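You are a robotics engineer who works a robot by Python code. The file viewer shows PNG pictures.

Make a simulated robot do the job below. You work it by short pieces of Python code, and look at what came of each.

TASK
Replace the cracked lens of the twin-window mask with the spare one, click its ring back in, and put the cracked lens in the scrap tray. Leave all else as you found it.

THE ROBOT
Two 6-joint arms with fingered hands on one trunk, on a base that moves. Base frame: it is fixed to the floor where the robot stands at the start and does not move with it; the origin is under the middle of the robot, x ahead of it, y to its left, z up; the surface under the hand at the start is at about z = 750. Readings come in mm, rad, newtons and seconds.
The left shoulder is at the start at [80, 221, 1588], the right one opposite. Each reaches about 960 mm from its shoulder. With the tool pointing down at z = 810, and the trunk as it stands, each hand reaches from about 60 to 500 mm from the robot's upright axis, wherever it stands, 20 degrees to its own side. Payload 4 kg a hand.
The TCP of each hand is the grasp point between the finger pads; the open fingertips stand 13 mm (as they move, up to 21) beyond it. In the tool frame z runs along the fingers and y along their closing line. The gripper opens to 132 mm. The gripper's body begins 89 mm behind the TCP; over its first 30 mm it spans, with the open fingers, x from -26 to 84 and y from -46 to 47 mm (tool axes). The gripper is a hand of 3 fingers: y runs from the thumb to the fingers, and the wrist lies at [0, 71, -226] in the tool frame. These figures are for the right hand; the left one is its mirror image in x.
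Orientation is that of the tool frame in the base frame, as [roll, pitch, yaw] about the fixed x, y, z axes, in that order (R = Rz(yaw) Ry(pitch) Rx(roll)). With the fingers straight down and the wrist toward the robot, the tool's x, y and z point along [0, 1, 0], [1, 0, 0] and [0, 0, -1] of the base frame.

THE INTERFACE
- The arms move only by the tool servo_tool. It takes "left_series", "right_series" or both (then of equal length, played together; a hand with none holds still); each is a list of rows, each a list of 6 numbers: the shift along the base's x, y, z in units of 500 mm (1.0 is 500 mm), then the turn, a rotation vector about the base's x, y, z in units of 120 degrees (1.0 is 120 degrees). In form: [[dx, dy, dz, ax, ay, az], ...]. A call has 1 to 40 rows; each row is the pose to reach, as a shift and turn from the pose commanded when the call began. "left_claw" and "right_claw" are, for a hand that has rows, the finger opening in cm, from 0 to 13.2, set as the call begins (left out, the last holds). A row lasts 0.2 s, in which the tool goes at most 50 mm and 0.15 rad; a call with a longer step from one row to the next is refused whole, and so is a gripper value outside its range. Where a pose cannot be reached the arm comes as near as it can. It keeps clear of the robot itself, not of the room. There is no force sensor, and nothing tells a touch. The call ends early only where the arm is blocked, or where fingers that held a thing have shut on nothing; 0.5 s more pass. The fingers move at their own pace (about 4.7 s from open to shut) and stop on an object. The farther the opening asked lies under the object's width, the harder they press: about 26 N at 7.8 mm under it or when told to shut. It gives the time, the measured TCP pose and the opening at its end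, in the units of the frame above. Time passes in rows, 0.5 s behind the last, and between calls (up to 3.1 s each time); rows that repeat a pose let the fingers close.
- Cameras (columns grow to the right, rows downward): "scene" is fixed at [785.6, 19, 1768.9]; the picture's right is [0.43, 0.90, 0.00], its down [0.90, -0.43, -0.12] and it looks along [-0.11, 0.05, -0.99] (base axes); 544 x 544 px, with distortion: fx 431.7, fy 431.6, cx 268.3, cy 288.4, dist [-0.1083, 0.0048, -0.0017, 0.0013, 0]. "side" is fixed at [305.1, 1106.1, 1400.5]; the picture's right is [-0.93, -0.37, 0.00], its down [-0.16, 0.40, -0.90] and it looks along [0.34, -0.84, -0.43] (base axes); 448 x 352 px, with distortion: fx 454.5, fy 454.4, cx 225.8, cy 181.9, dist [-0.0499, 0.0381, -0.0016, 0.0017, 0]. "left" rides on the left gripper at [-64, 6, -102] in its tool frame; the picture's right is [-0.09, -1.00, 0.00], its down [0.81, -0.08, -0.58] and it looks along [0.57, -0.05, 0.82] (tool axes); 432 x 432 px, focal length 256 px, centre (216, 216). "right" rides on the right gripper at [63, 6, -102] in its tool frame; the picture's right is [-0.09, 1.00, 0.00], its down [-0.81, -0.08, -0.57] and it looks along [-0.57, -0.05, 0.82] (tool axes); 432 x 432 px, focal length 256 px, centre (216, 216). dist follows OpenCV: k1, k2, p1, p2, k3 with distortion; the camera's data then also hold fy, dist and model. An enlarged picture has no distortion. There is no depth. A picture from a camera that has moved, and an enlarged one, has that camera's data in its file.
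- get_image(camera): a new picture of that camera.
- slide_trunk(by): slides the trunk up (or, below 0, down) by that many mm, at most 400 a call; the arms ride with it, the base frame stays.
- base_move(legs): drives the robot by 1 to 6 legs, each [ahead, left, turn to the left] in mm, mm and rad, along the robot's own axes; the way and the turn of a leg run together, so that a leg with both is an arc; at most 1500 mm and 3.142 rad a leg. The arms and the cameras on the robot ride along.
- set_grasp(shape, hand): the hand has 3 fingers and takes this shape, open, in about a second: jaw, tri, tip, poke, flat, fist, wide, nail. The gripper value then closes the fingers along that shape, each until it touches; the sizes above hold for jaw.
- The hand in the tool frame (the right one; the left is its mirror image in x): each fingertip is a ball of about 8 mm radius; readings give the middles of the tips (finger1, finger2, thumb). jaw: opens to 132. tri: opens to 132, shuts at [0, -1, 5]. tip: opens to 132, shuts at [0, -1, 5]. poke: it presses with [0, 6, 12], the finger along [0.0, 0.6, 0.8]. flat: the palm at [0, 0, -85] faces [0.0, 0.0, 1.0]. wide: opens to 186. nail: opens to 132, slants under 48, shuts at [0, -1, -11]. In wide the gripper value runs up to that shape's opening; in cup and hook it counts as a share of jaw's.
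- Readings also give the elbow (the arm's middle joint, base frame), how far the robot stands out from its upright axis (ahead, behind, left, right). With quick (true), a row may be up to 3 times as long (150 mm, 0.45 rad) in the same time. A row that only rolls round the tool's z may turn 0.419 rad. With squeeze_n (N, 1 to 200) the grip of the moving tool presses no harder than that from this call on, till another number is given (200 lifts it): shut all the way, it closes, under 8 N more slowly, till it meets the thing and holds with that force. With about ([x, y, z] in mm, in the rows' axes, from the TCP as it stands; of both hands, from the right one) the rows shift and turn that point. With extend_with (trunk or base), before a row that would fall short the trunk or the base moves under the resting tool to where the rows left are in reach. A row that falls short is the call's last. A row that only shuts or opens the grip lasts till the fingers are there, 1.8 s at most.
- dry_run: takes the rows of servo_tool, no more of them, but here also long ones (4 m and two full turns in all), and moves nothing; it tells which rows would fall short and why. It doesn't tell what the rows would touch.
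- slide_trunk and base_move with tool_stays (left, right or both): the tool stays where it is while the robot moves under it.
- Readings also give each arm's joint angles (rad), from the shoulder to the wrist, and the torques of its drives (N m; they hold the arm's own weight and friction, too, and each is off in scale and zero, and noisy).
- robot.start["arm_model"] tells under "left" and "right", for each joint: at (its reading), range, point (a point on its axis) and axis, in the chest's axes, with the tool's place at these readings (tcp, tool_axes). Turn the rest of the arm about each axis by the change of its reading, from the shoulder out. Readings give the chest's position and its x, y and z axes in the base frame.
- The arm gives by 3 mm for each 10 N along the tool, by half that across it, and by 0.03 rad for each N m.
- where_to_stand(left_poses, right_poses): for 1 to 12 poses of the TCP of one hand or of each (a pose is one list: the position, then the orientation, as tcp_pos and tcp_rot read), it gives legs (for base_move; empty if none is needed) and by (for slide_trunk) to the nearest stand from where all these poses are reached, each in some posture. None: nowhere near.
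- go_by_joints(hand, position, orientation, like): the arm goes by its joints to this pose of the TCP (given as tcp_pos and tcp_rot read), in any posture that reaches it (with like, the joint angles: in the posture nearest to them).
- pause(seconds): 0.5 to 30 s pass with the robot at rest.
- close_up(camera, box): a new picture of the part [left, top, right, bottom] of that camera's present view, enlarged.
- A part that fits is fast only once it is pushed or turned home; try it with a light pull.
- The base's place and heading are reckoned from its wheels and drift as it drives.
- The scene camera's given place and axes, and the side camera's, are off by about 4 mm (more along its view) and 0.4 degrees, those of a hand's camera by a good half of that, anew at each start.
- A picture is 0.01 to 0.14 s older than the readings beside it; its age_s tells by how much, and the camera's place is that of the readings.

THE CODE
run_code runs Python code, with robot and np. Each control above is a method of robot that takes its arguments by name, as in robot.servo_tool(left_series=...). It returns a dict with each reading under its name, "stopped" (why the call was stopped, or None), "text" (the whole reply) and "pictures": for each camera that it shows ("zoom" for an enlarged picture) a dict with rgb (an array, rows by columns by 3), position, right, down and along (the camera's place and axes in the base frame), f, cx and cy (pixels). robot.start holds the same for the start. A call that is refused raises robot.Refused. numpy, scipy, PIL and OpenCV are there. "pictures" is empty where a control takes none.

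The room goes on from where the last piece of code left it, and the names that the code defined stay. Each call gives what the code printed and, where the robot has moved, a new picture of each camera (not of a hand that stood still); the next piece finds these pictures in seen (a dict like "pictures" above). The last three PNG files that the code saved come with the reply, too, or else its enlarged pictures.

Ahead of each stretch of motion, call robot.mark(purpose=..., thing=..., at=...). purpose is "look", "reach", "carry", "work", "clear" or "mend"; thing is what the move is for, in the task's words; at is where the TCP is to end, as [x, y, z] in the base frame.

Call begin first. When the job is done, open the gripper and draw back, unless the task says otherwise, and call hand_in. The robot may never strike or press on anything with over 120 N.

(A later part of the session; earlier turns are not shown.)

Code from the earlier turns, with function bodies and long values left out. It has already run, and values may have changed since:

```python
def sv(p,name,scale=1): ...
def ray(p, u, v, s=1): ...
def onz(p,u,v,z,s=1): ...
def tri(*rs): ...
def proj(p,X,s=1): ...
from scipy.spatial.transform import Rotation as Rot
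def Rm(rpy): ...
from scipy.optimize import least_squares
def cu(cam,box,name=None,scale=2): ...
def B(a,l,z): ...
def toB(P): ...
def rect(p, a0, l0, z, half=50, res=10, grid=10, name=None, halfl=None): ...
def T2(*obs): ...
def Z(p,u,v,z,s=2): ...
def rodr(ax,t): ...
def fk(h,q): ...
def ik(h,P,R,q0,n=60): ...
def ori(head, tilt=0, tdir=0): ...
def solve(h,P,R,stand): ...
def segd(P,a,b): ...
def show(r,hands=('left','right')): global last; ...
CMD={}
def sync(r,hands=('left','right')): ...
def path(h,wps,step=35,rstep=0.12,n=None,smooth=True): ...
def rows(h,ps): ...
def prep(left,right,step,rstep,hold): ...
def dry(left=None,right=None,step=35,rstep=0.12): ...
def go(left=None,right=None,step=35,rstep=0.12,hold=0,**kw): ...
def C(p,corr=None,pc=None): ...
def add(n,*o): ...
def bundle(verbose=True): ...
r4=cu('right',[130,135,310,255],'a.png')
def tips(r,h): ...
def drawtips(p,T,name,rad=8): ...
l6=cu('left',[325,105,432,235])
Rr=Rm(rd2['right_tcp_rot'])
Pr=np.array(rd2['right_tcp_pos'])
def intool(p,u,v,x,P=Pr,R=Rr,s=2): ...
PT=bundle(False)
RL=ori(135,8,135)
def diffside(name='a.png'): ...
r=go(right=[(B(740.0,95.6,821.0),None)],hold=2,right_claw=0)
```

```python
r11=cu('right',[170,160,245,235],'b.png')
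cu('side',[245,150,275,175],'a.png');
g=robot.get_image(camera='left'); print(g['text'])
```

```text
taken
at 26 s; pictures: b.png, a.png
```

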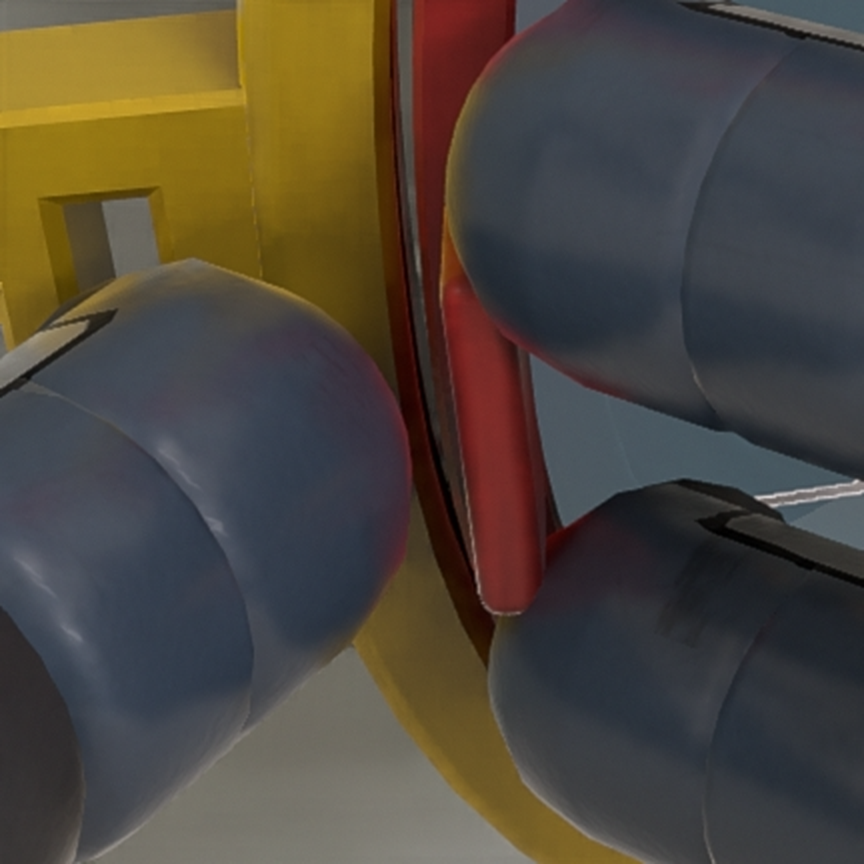

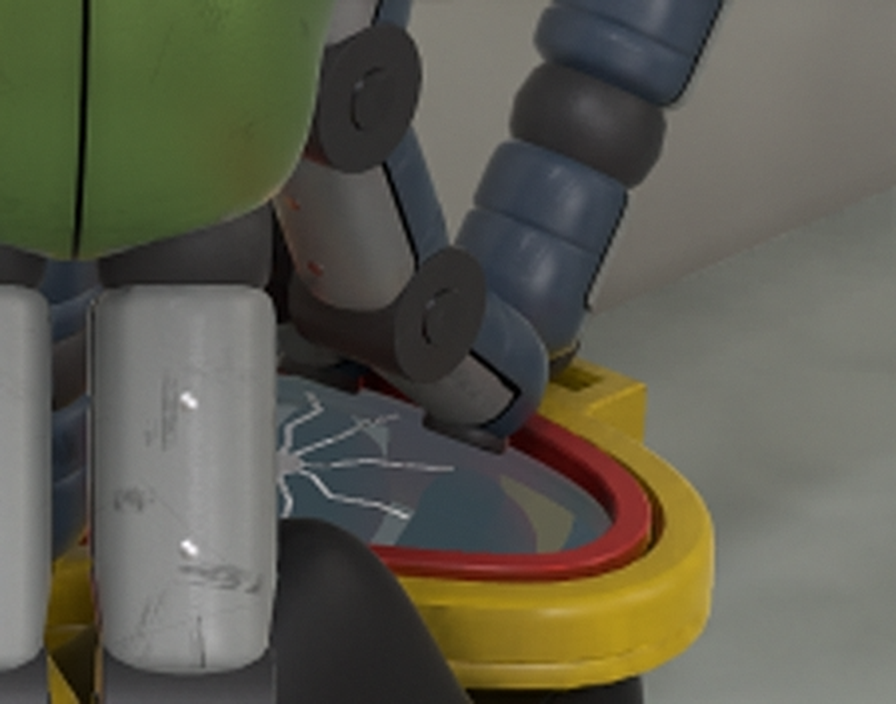

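```python
r=robot.pause(seconds=0.6); show(r)
r11=cu('right',[170,160,245,235],'b.png')
```

```text
stopped: None t 26.9 base [212.8, 89.6, -0.182] chest [214.5, 85.8, 1501.4]
left B [699.16 209.11 808.8 ] head 135.1 z [0.117, -0.118, -0.986] w 110.0 jaw [[-12.4, 62.8, 4.5], [12.0, 62.8, 4.8], [-0.1, -64.1, 4.5]]
   q [-0.464, 0.229, 0.0, 1.08, 0.705, -0.639, 2.178] tq [1.16, 5.16, 0.52, 1.42, -1.02, -1.08, 0.05]
right B [740.79  96.12 819.4 ] head 90.0 z [0.001, 0.002, -1.0] w 1.5 jaw [[12.1, 7.7, 5.6], [-11.8, 6.2, 3.6], [-0.2, -8.4, 3.2]]
   q [-0.209, 0.374, 0.0, 0.955, -0.628, -1.637, -1.091] tq [1.34, 13.66, 0.45, 6.41, -0.57, -0.49, -0.22]
at 27 s; pictures: scene, side, b.png
```

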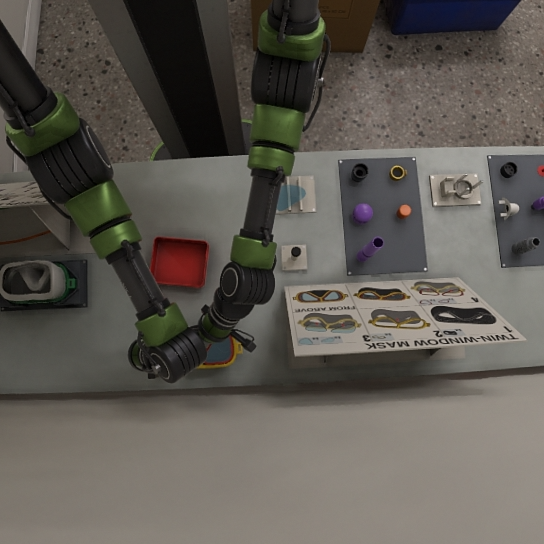

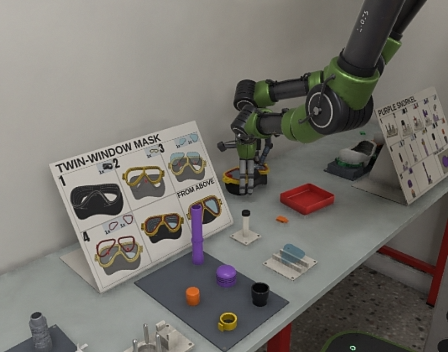

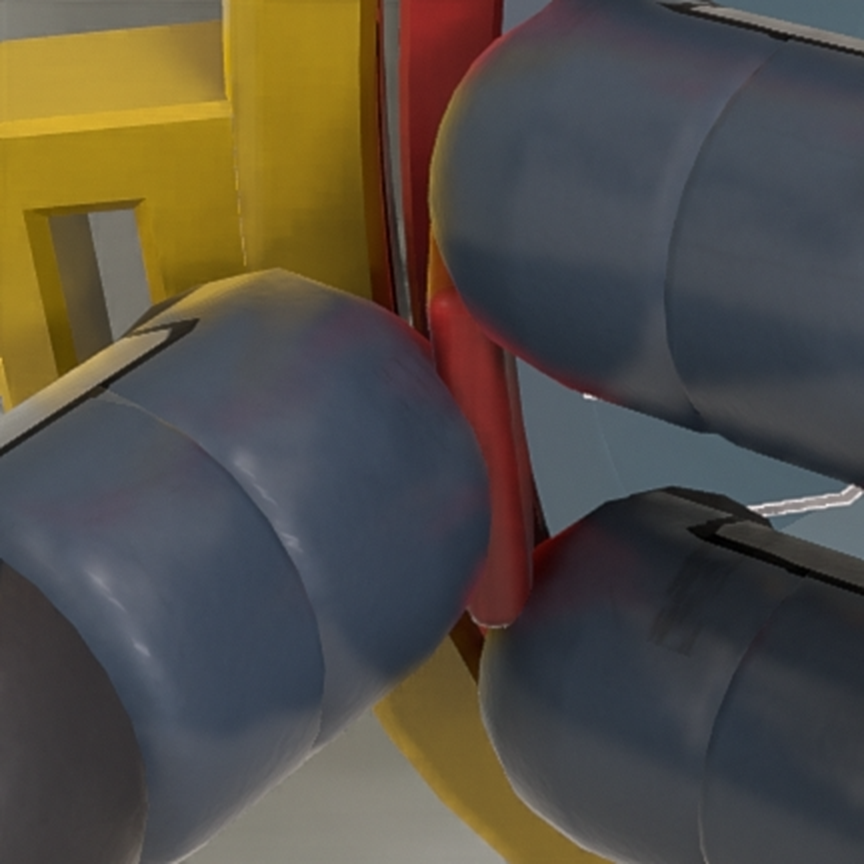

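```python
rg0=cu('right',[150,40,400,290]); rdg0=last
robot.mark(purpose='work',thing='ring of the cracked lens',at=B(740,95.6,831).tolist())
r=go(right=[(B(740.0,95.6,831.0),None)],step=1.5)
rg1=cu('right',[150,40,400,290],'b.png')
cu('side',[215,140,285,205],'a.png');
```

```text
stopped: None t 29.0 base [212.8, 89.6, -0.182] chest [213.3, 88.7, 1502.5]
right B [739.73  95.03 831.6 ] head 90.0 z [0.003, 0.002, -1.0] w 0.0 jaw [[11.6, 1.1, 2.4], [-11.7, 2.0, 3.3], [-0.4, -1.6, 0.3]]
   q [-0.208, 0.36, 0.0, 1.009, -0.63, -1.669, -1.115] tq [1.54, 14.09, 0.37, 6.47, -0.7, -0.34, -0.11]
   err right [-0.27 -0.57  0.6 ] [ 0.09 -0.17 -0.02]
at 29 s; pictures: scene, right, side, b.png, a.png
```

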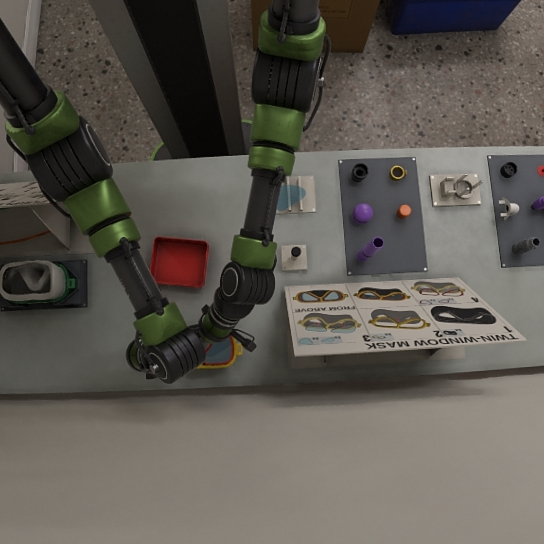

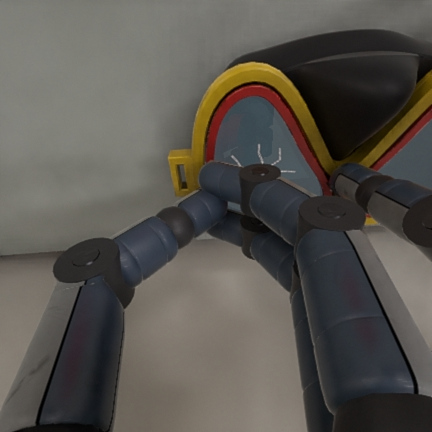

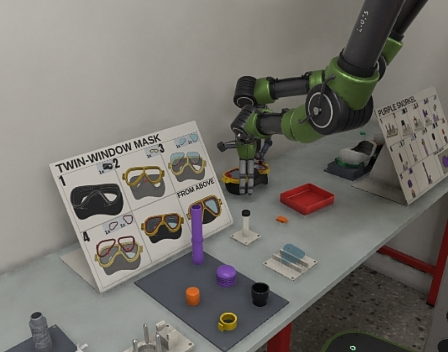

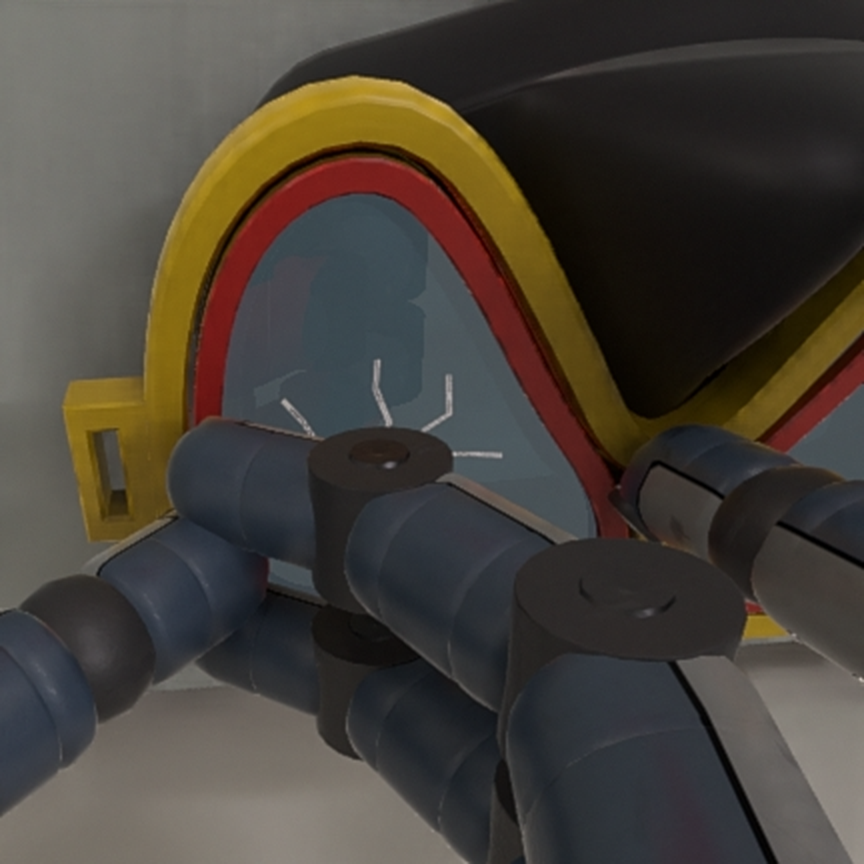

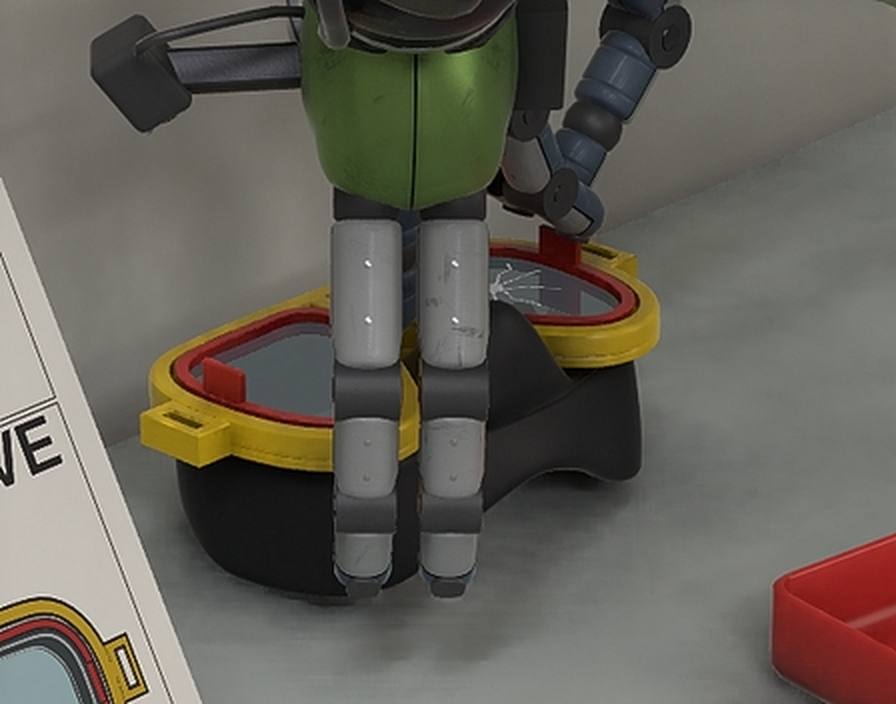

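```python
rdn=last
cu('side',[245,150,275,175],'a.png');
l8=cu('left',[290,180,400,330],'b.png')
r12=cu('right',[315,150,385,220],'c.png')
# nail corners seen by left camera earlier, in right tool frame
def rt(p,u,v,P=Pr,R=Rr):
    o,d=ray(C(p),u,v,2);return R.T@(o-P),R.T@d
ob=[((455,189),-12,-1),((396,272),-12,1),((313,376),12,-1),((258,452),12,1)]
def f(x):
    y,z,w,x0=x;r=[]
    for uv,xc,s in ob:
        o,d=rt(l6,*uv);r+=list(np.cross(np.array([xc+x0+s*w/2,y,z])-o,d))
    return r
s=least_squares(f,[20,12,10,0]);print(s.x,s.cost,rt(l6,396,272))
w=s.x[2]
print('nail corner in own camera', intool(r4,585,456,-12+w/2),intool(r4,612,468,-12+w/2),'thumb',intool(r4,185,387,w/2),intool(r4,155,402,w/2))
```

```text
[12.76 15.11 10.2  -1.49] 0.06921099035795777 (array([ 62.74, 189.93, -99.92]), array([-0.32, -0.8 ,  0.52]))
nail corner in own camera [-6.9 19.8 12.3] [-6.9 22.4  9.4] thumb [  5.1 -21.9  13.3] [  5.1 -24.7  10.5]
at 29 s; pictures: a.png, b.png, c.png
```

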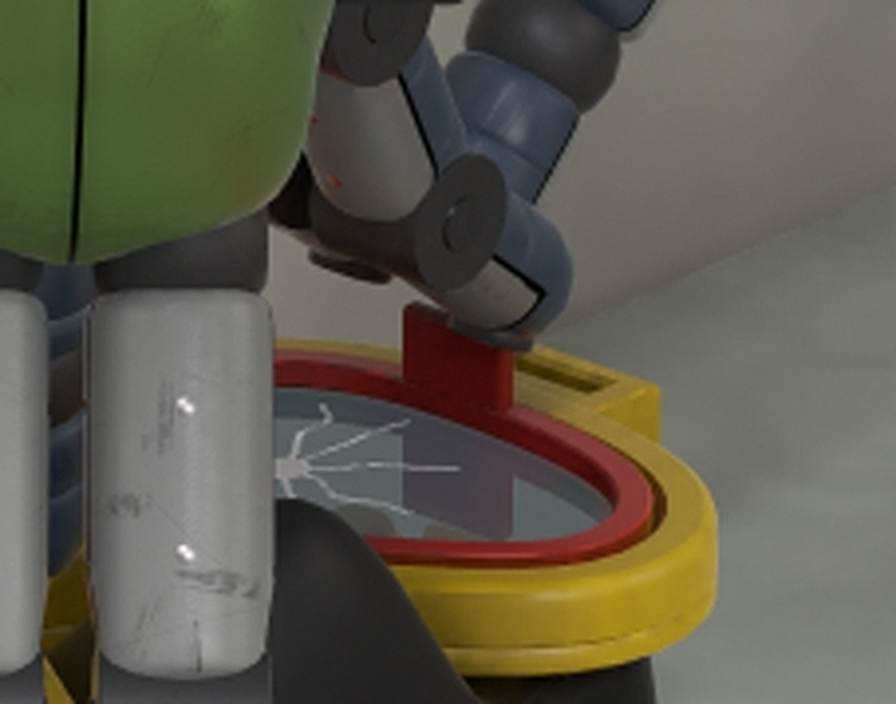

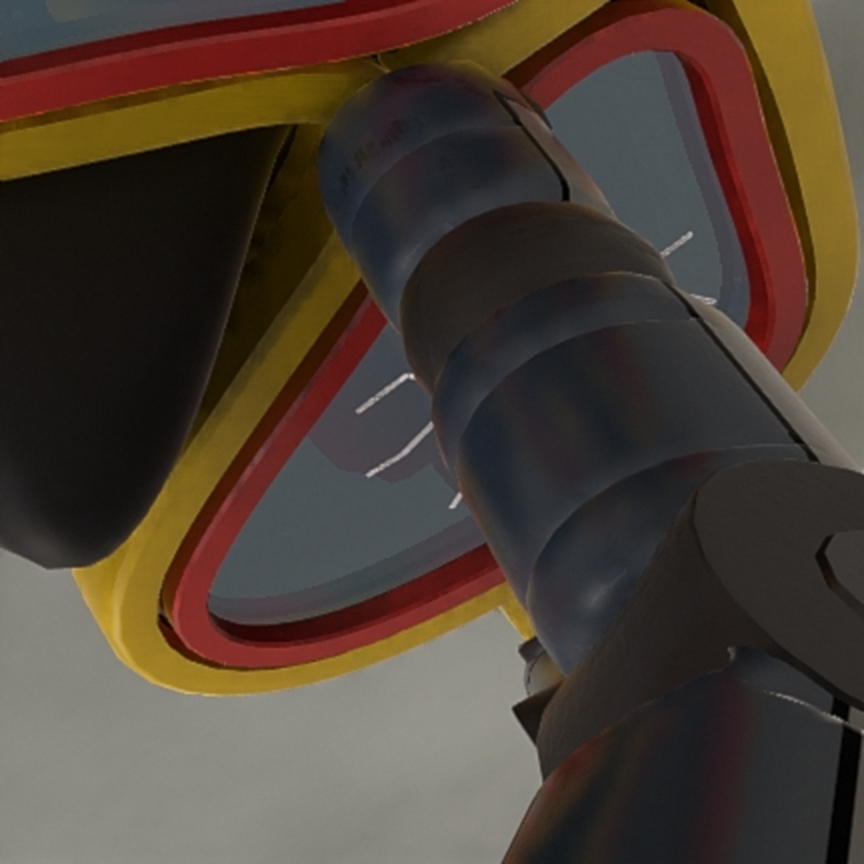

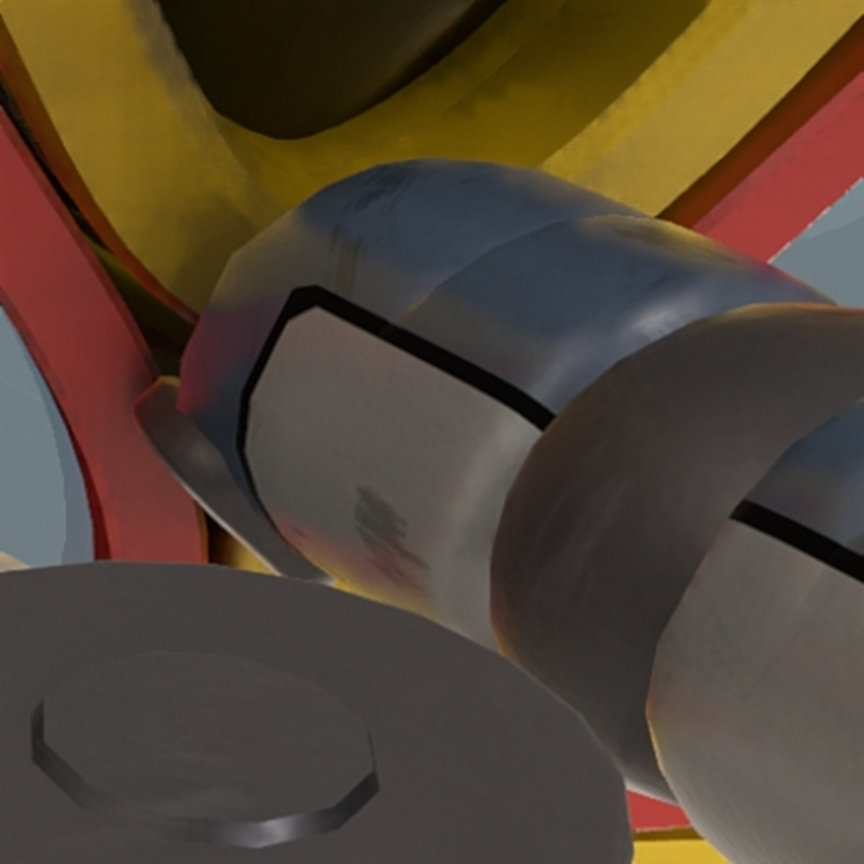

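```python
MK={n:PT[n].copy() for n in ('tabc1','tabc2','tabg1','tabg2','bk1','bk2','bk3','bk4','br1','crack','c1','c2','c3','c4','c5')}
M0=B(738.7,165,808)
def fitrigid(model,obs,c0,x0=None,w=(1e-3,1e-3,1e-3,1e-3,1e-3,1e-3)):
    def T(x,P): return Rot.from_rotvec(B(*np.radians(x[3:]))).apply(P-c0)+c0+B(*x[:3])
    x0=np.zeros(6) if x0 is None else np.array(x0,float)
    def f(x):
        r=[]
        for n,p,u,v in obs:
            o,d=ray(C(p),u,v,2); r+=list(np.cross(T(x,model[n])-o,d))
        return np.r_[r,(x-x0)*w]
    s=least_squares(f,x0)
    print('shift',s.x[:3],'rot',s.x[3:],'res',np.linalg.norm(s.fun[:-6].reshape(-1,3),axis=1))
    return lambda P:T(s.x,P)
s4=cu('side',[215,140,285,205])
l9=cu('left',[170,0,300,130],'a.png')
Tm=fitrigid(MK,[('bk3',rg1,64,408),('bk4',rg1,88,541),('c1',rg1,377,360),('c2',rg1,283,399),('c3',rg1,449,374),('c4',rg1,502,455),('bk1',s4,200,442),('bk2',s4,141,414),('bk3',s4,637,256),('c3',l8,357,412),('c1',l8,367,476)],M0)
print(toB(Tm(MK['tabc1'])),toB(Tm(MK['tabc2'])),toB(Tm(B(742.8,165,808.5))))
```

```text
shift [-0.39  0.51 -0.24] rot [-0.41  1.14 -1.48] res [0.53 0.51 0.43 0.17 0.27 0.38 0.36 0.28 0.78 0.74 0.8 ]
[729.12  95.4  818.49] [744.64  95.1  818.73] [742.42 165.41 808.18]
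at 29 s; pictures: a.png
```

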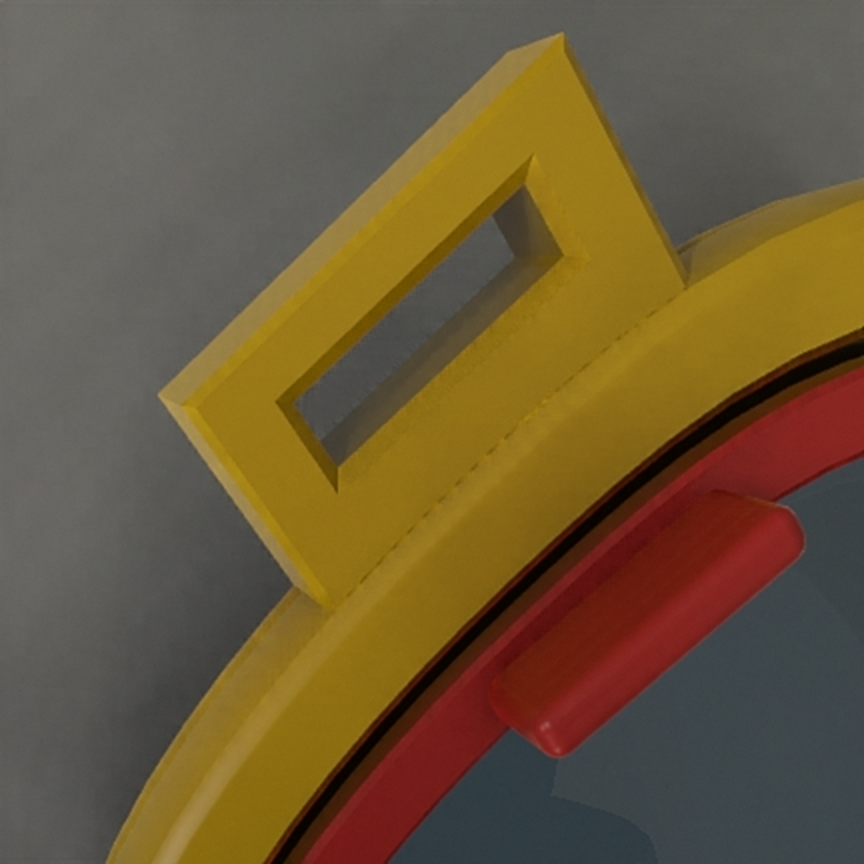

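```python
thL=np.array([0,-63,4.7])
def Lth(a,l,z): return (B(a,l,z)-RL@thL,RL)
Rt=ori(88.5)
robot.mark(purpose='mend',thing='ring of the cracked lens',at=B(737.8,97.3,818).tolist())
r=go(left=[Lth(745.5,163.5,818.5),Lth(740.5,170.5,818),Lth(735.2,176.5,803.5)],right=[(B(737.8,97.3,831),Rt),(B(737.8,97.3,830),Rt)],step=5,right_claw=1.0)
print(toB(tips(r,'left')))
rg2=cu('right',[150,130,290,260],'b.png')
print(proj(C(rg2),[Tm(MK['tabc1']),Tm(MK['tabc2'])],2))
cu('side',[215,140,285,205],'a.png');
```

```text
stopped: None t 31.5 base [212.8, 89.6, -0.182] chest [214.5, 87.7, 1502.4]
left B [691.87 219.28 804.  ] head 134.9 z [0.114, -0.116, -0.987] w 110.5 jaw [[-12.4, 62.8, 4.5], [12.0, 62.8, 4.8], [0.0, -67.2, 2.9]]
   q [-0.447, 0.206, 0.0, 1.103, 0.714, -0.653, 2.157] tq [1.83, 5.29, 0.65, 1.61, -1.0, -0.73, -0.05]
right B [737.37  95.99 829.9 ] head 88.7 z [-0.001, 0.003, -1.0] w 10.9 jaw [[11.5, 13.8, 5.1], [-12.1, 12.7, 5.6], [-0.2, -13.6, 3.7]]
   q [-0.209, 0.363, 0.0, 1.0, -0.621, -1.681, -1.091] tq [0.74, 13.76, 0.53, 6.47, -0.64, -0.33, -0.08]
   err left [ 1.25 -1.79  4.61] [-1.01 -0.93 -0.15]
   err right [-0.43 -1.31 -0.1 ] [0.15 0.05 0.16]
[[657.47 271.43 789.32]
 [640.21 254.18 789.05]
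 [738.97 171.95 812.08]]
[[348.37 322.38]
 [370.62 489.07]]
at 32 s; pictures: scene, right, left, side, b.png, a.png
```

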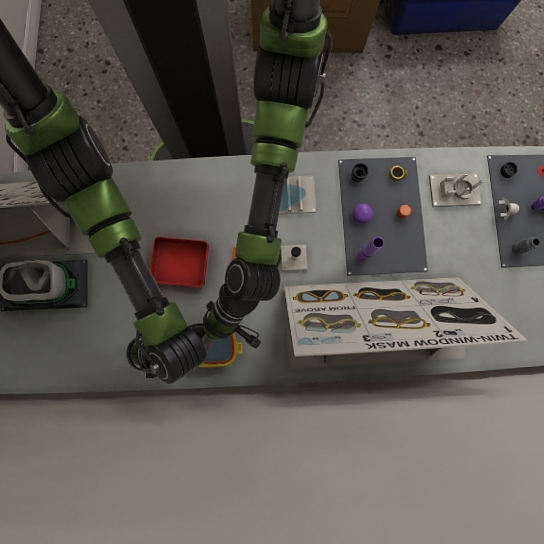

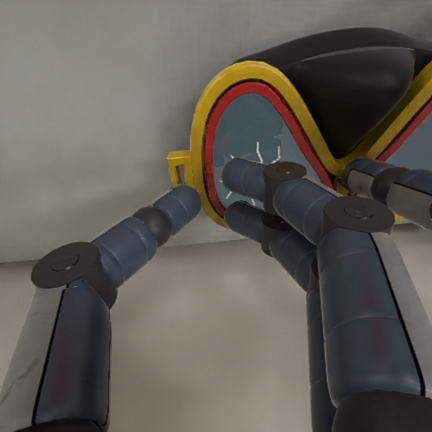

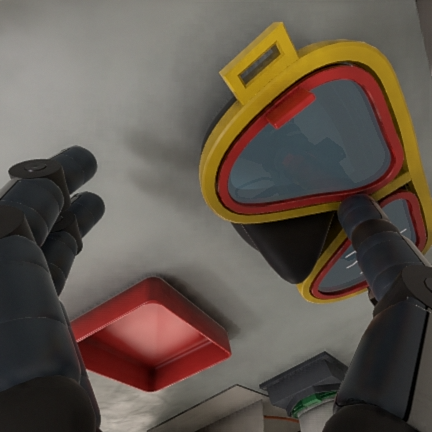

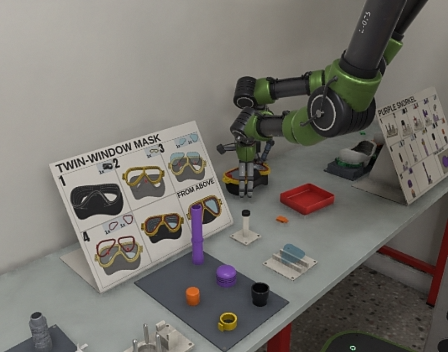

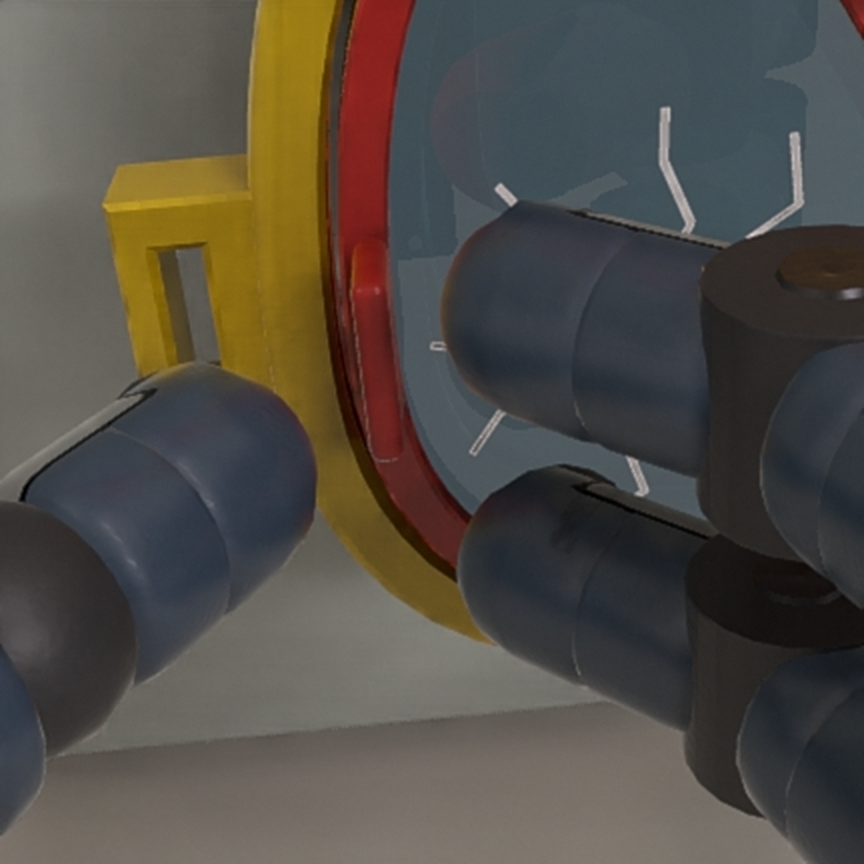

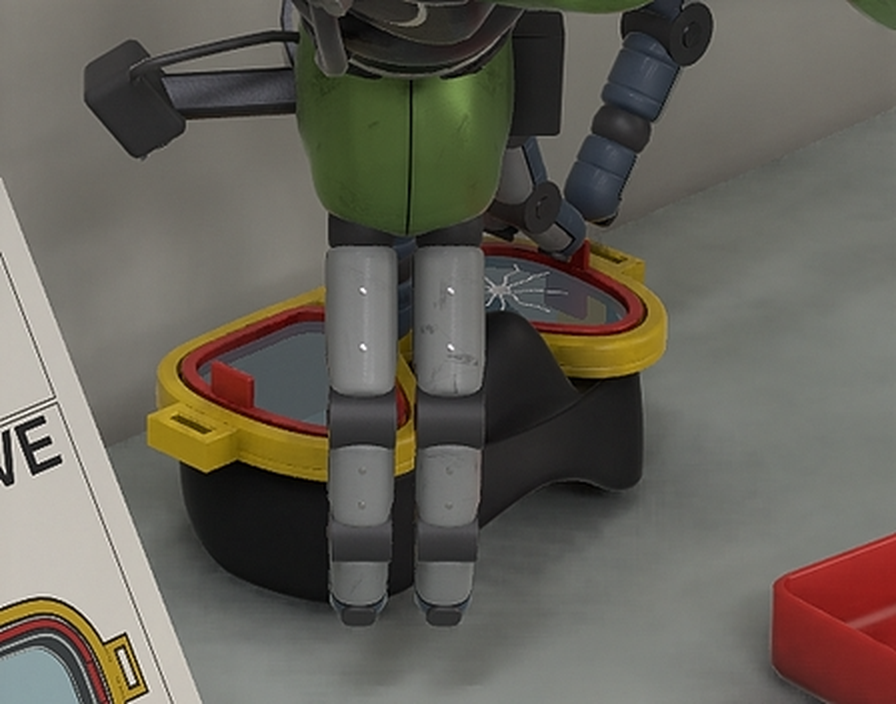

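```python
s5=cu('side',[215,140,285,205])
Tm=fitrigid(MK,[('bk3',rg2,104,208),('c1',rg2,665,108),('c2',rg2,498,185),('c3',rg2,794,132),('c5',rg2,431,346),('tabc1',rg2,368,291),('tabc2',rg2,387,458),('bk1',s5,207,447),('bk2',s5,147,416),('bk3',s5,644,260)],M0)
print(toB(Tm(MK['tabc1'])),toB(Tm(MK['tabc2'])),toB(Tm(B(742.8,165,808.5))))
cu('left',[290,160,400,270],'a.png');cu('right',[320,135,400,215],'b.png');diffside('c.png')
```

```text
shift [-3.95  2.51  0.4 ] rot [-0.23 -0.75 -0.97] res [0.06 0.33 0.17 0.19 0.14 0.65 0.23 0.45 0.3  0.78]
[725.85  97.29 818.63] [741.36  97.13 819.38] [738.85 167.45 808.95]
at 32 s; pictures: a.png, b.png, c.png
```

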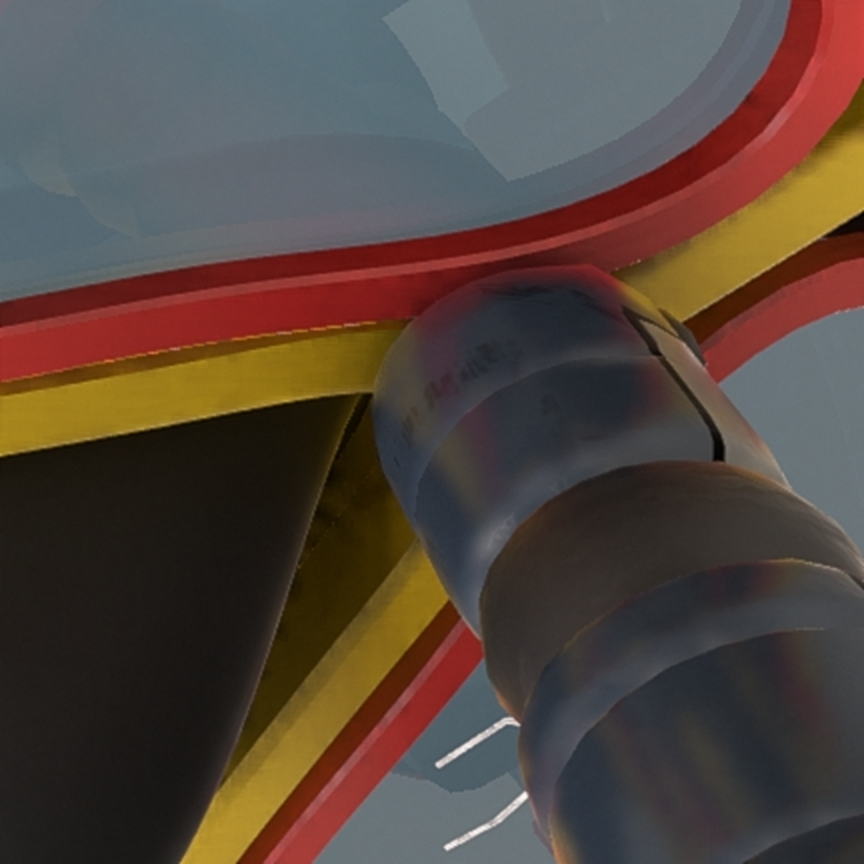

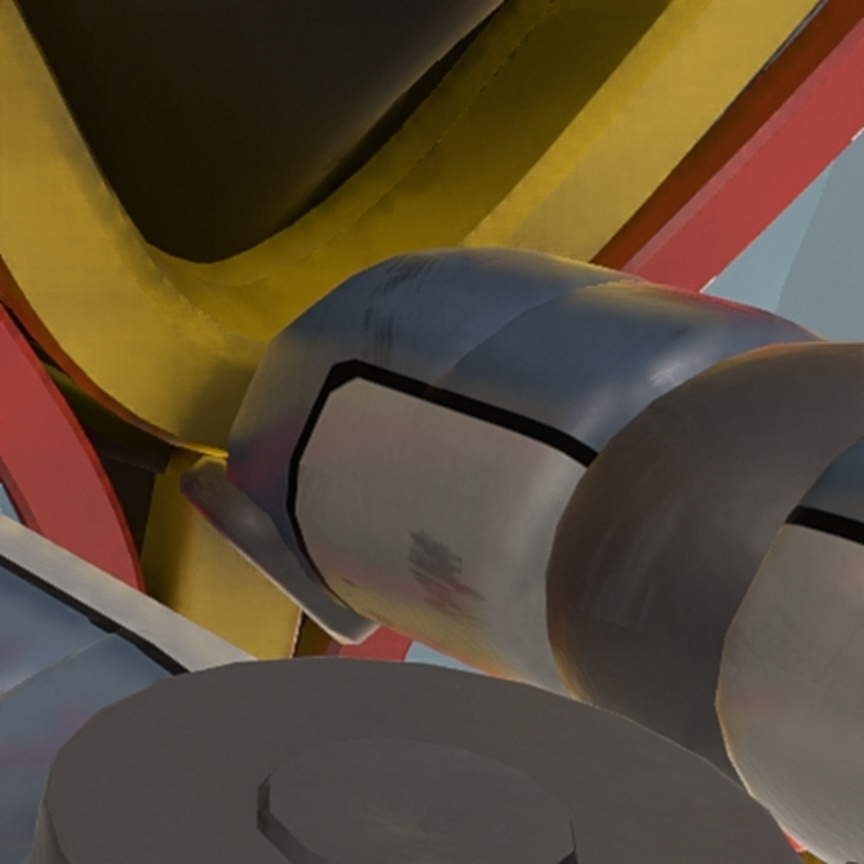

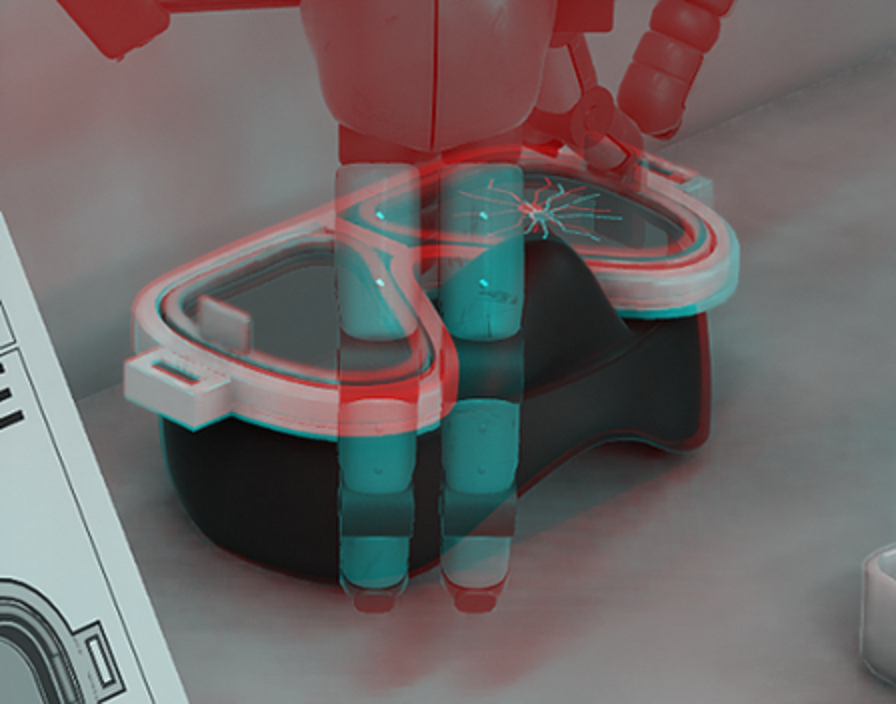

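```python
Rt=ori(89)
robot.mark(purpose='reach',thing='ring of the cracked lens',at=B(735.0,97.2,818).tolist())
r=go(left=[(CMD['left'][0]+B(-1.3,1.5,-4.5),None)],right=[(B(735.0,99.8,826),Rt),(B(735.0,99.8,818),Rt)],step=4)
print(toB(tips(r,'left')));print(toB(tips(r,'right')))
cu('right',[150,130,290,260],'a.png')
r=go(right=[(B(735.0,97.4,818),Rt)],step=1.3,hold=5,right_claw=0)
print(toB(tips(r,'right')))
cu('right',[170,160,245,235],'b.png');cu('side',[245,150,275,175],'c.png');
```

```text
stopped: None t 33.0 base [212.8, 89.6, -0.182] chest [212.0, 87.3, 1501.8]
left B [693.43 219.18 804.6 ] head 134.9 z [0.13, -0.126, -0.984] w 110.8 jaw [[-12.4, 62.8, 4.5], [12.0, 62.8, 4.8], [-0.6, -65.5, 3.8]]
   q [-0.443, 0.206, 0.0, 1.094, 0.744, -0.639, 2.126] tq [2.47, 0.45, 0.64, -2.2, -1.89, -1.69, -0.06]
right B [734.5   99.24 820.3 ] head 88.9 z [0.0, 0.001, -1.0] w 11.3 jaw [[11.5, 13.8, 5.1], [-12.1, 12.7, 5.6], [0.8, -12.8, 4.0]]
   q [-0.218, 0.375, 0.0, 0.949, -0.621, -1.651, -1.07] tq [0.94, 13.74, 0.49, 5.1, -0.36, 0.31, 0.09]
   err left [ 4.11 -3.4   9.71] [-1.58 -1.82 -0.1 ]
   err right [-0.5  -0.56  2.3 ] [ 0.03 -0.   -0.05]
[[659.22 271.14 788.87]
 [641.97 253.87 788.5 ]
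 [739.81 173.47 812.69]]
[[723.26 113.25 815.21]
 [746.83 111.71 814.71]
 [733.47  86.45 816.29]]
stopped: None t 34.6 base [212.8, 89.6, -0.182] chest [212.1, 87.0, 1501.7]
right B [735.73  96.82 819.8 ] head 89.2 z [0.001, 0.003, -1.0] w 0.7 jaw [[11.7, 6.1, 4.6], [-12.0, 5.9, 5.3], [-0.4, -7.0, 2.1]]
   q [-0.213, 0.372, 0.0, 0.953, -0.623, -1.648, -1.075] tq [0.82, 13.12, 0.64, 5.83, -0.13, 0.2, 0.02]
   err right [ 0.73 -0.58  1.8 ] [ 0.15 -0.06  0.17]
[[724.12 103.1  815.2 ]
 [747.82 102.56 814.53]
 [736.03  89.82 817.68]]
at 35 s; pictures: scene, right, side, a.png, b.png, c.png
```

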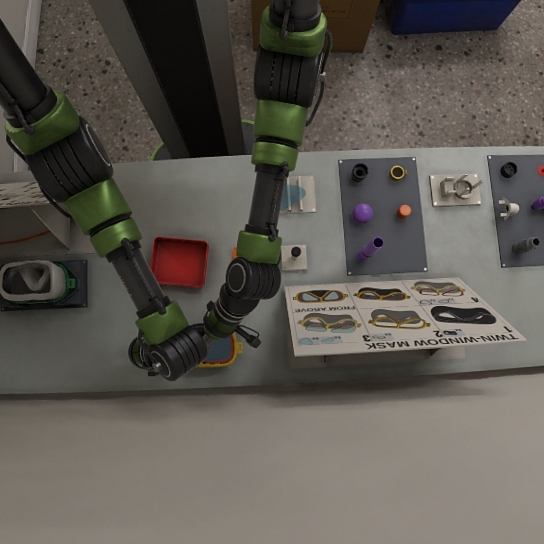

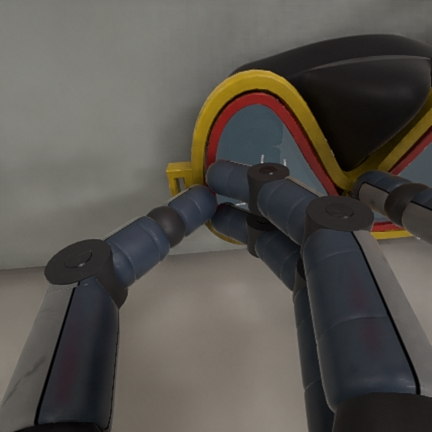

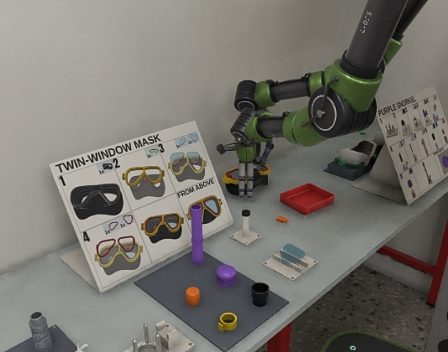

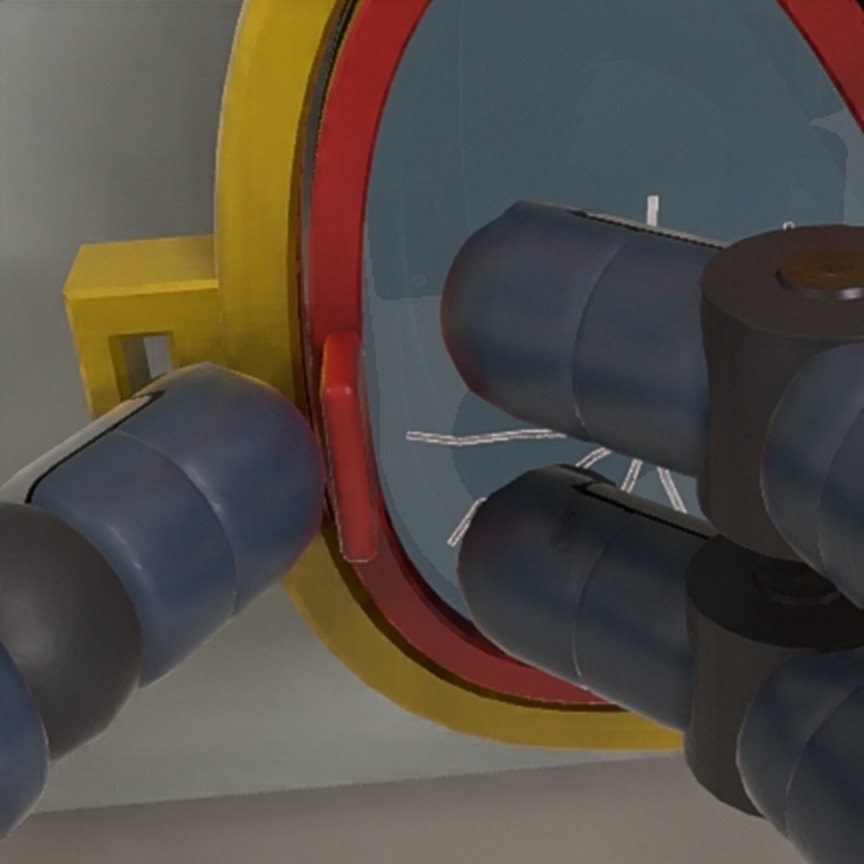

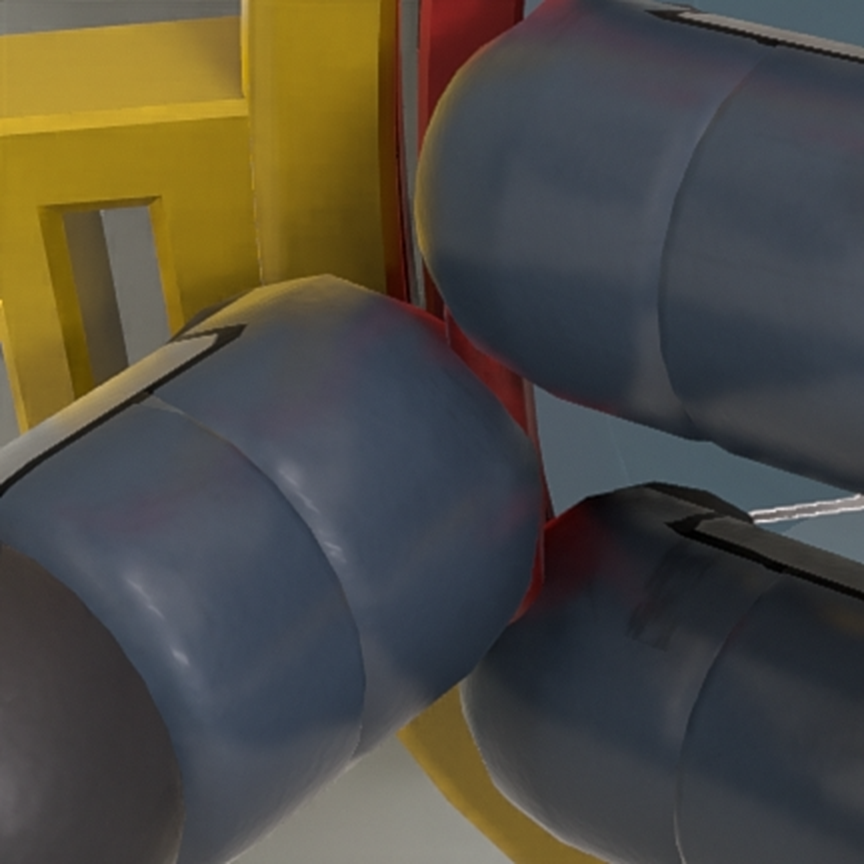

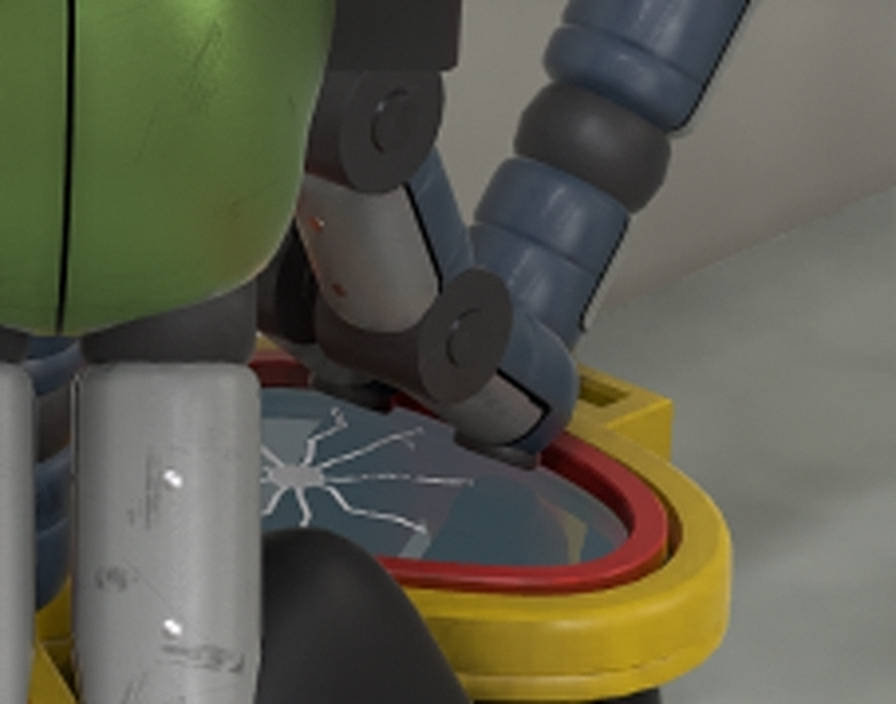

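```python
robot.mark(purpose='work',thing='ring of the cracked lens',at=B(735,97.4,840).tolist())
r=go(right=[(B(735.0,97.4,840),None)],step=11.5)
rg1=cu('right',[150,40,400,290],'b.png')
s6=cu('side',[215,140,285,205],'a.png');
```

```text
stopped: None t 36.2 base [212.8, 89.6, -0.182] chest [213.4, 87.3, 1502.7]
right B [735.96  99.63 841.3 ] head 89.1 z [0.0, 0.003, -1.0] w 0.0 jaw [[11.4, 6.2, 5.4], [-12.1, 5.4, 5.2], [0.0, -5.1, 1.6]]
   q [-0.215, 0.346, 0.0, 1.054, -0.625, -1.71, -1.119] tq [1.39, 14.79, 0.64, 6.28, -0.62, -0.27, -0.06]
   err right [0.96 2.23 1.3 ] [ 0.15 -0.    0.06]
at 36 s; pictures: scene, right, side, b.png, a.png
```

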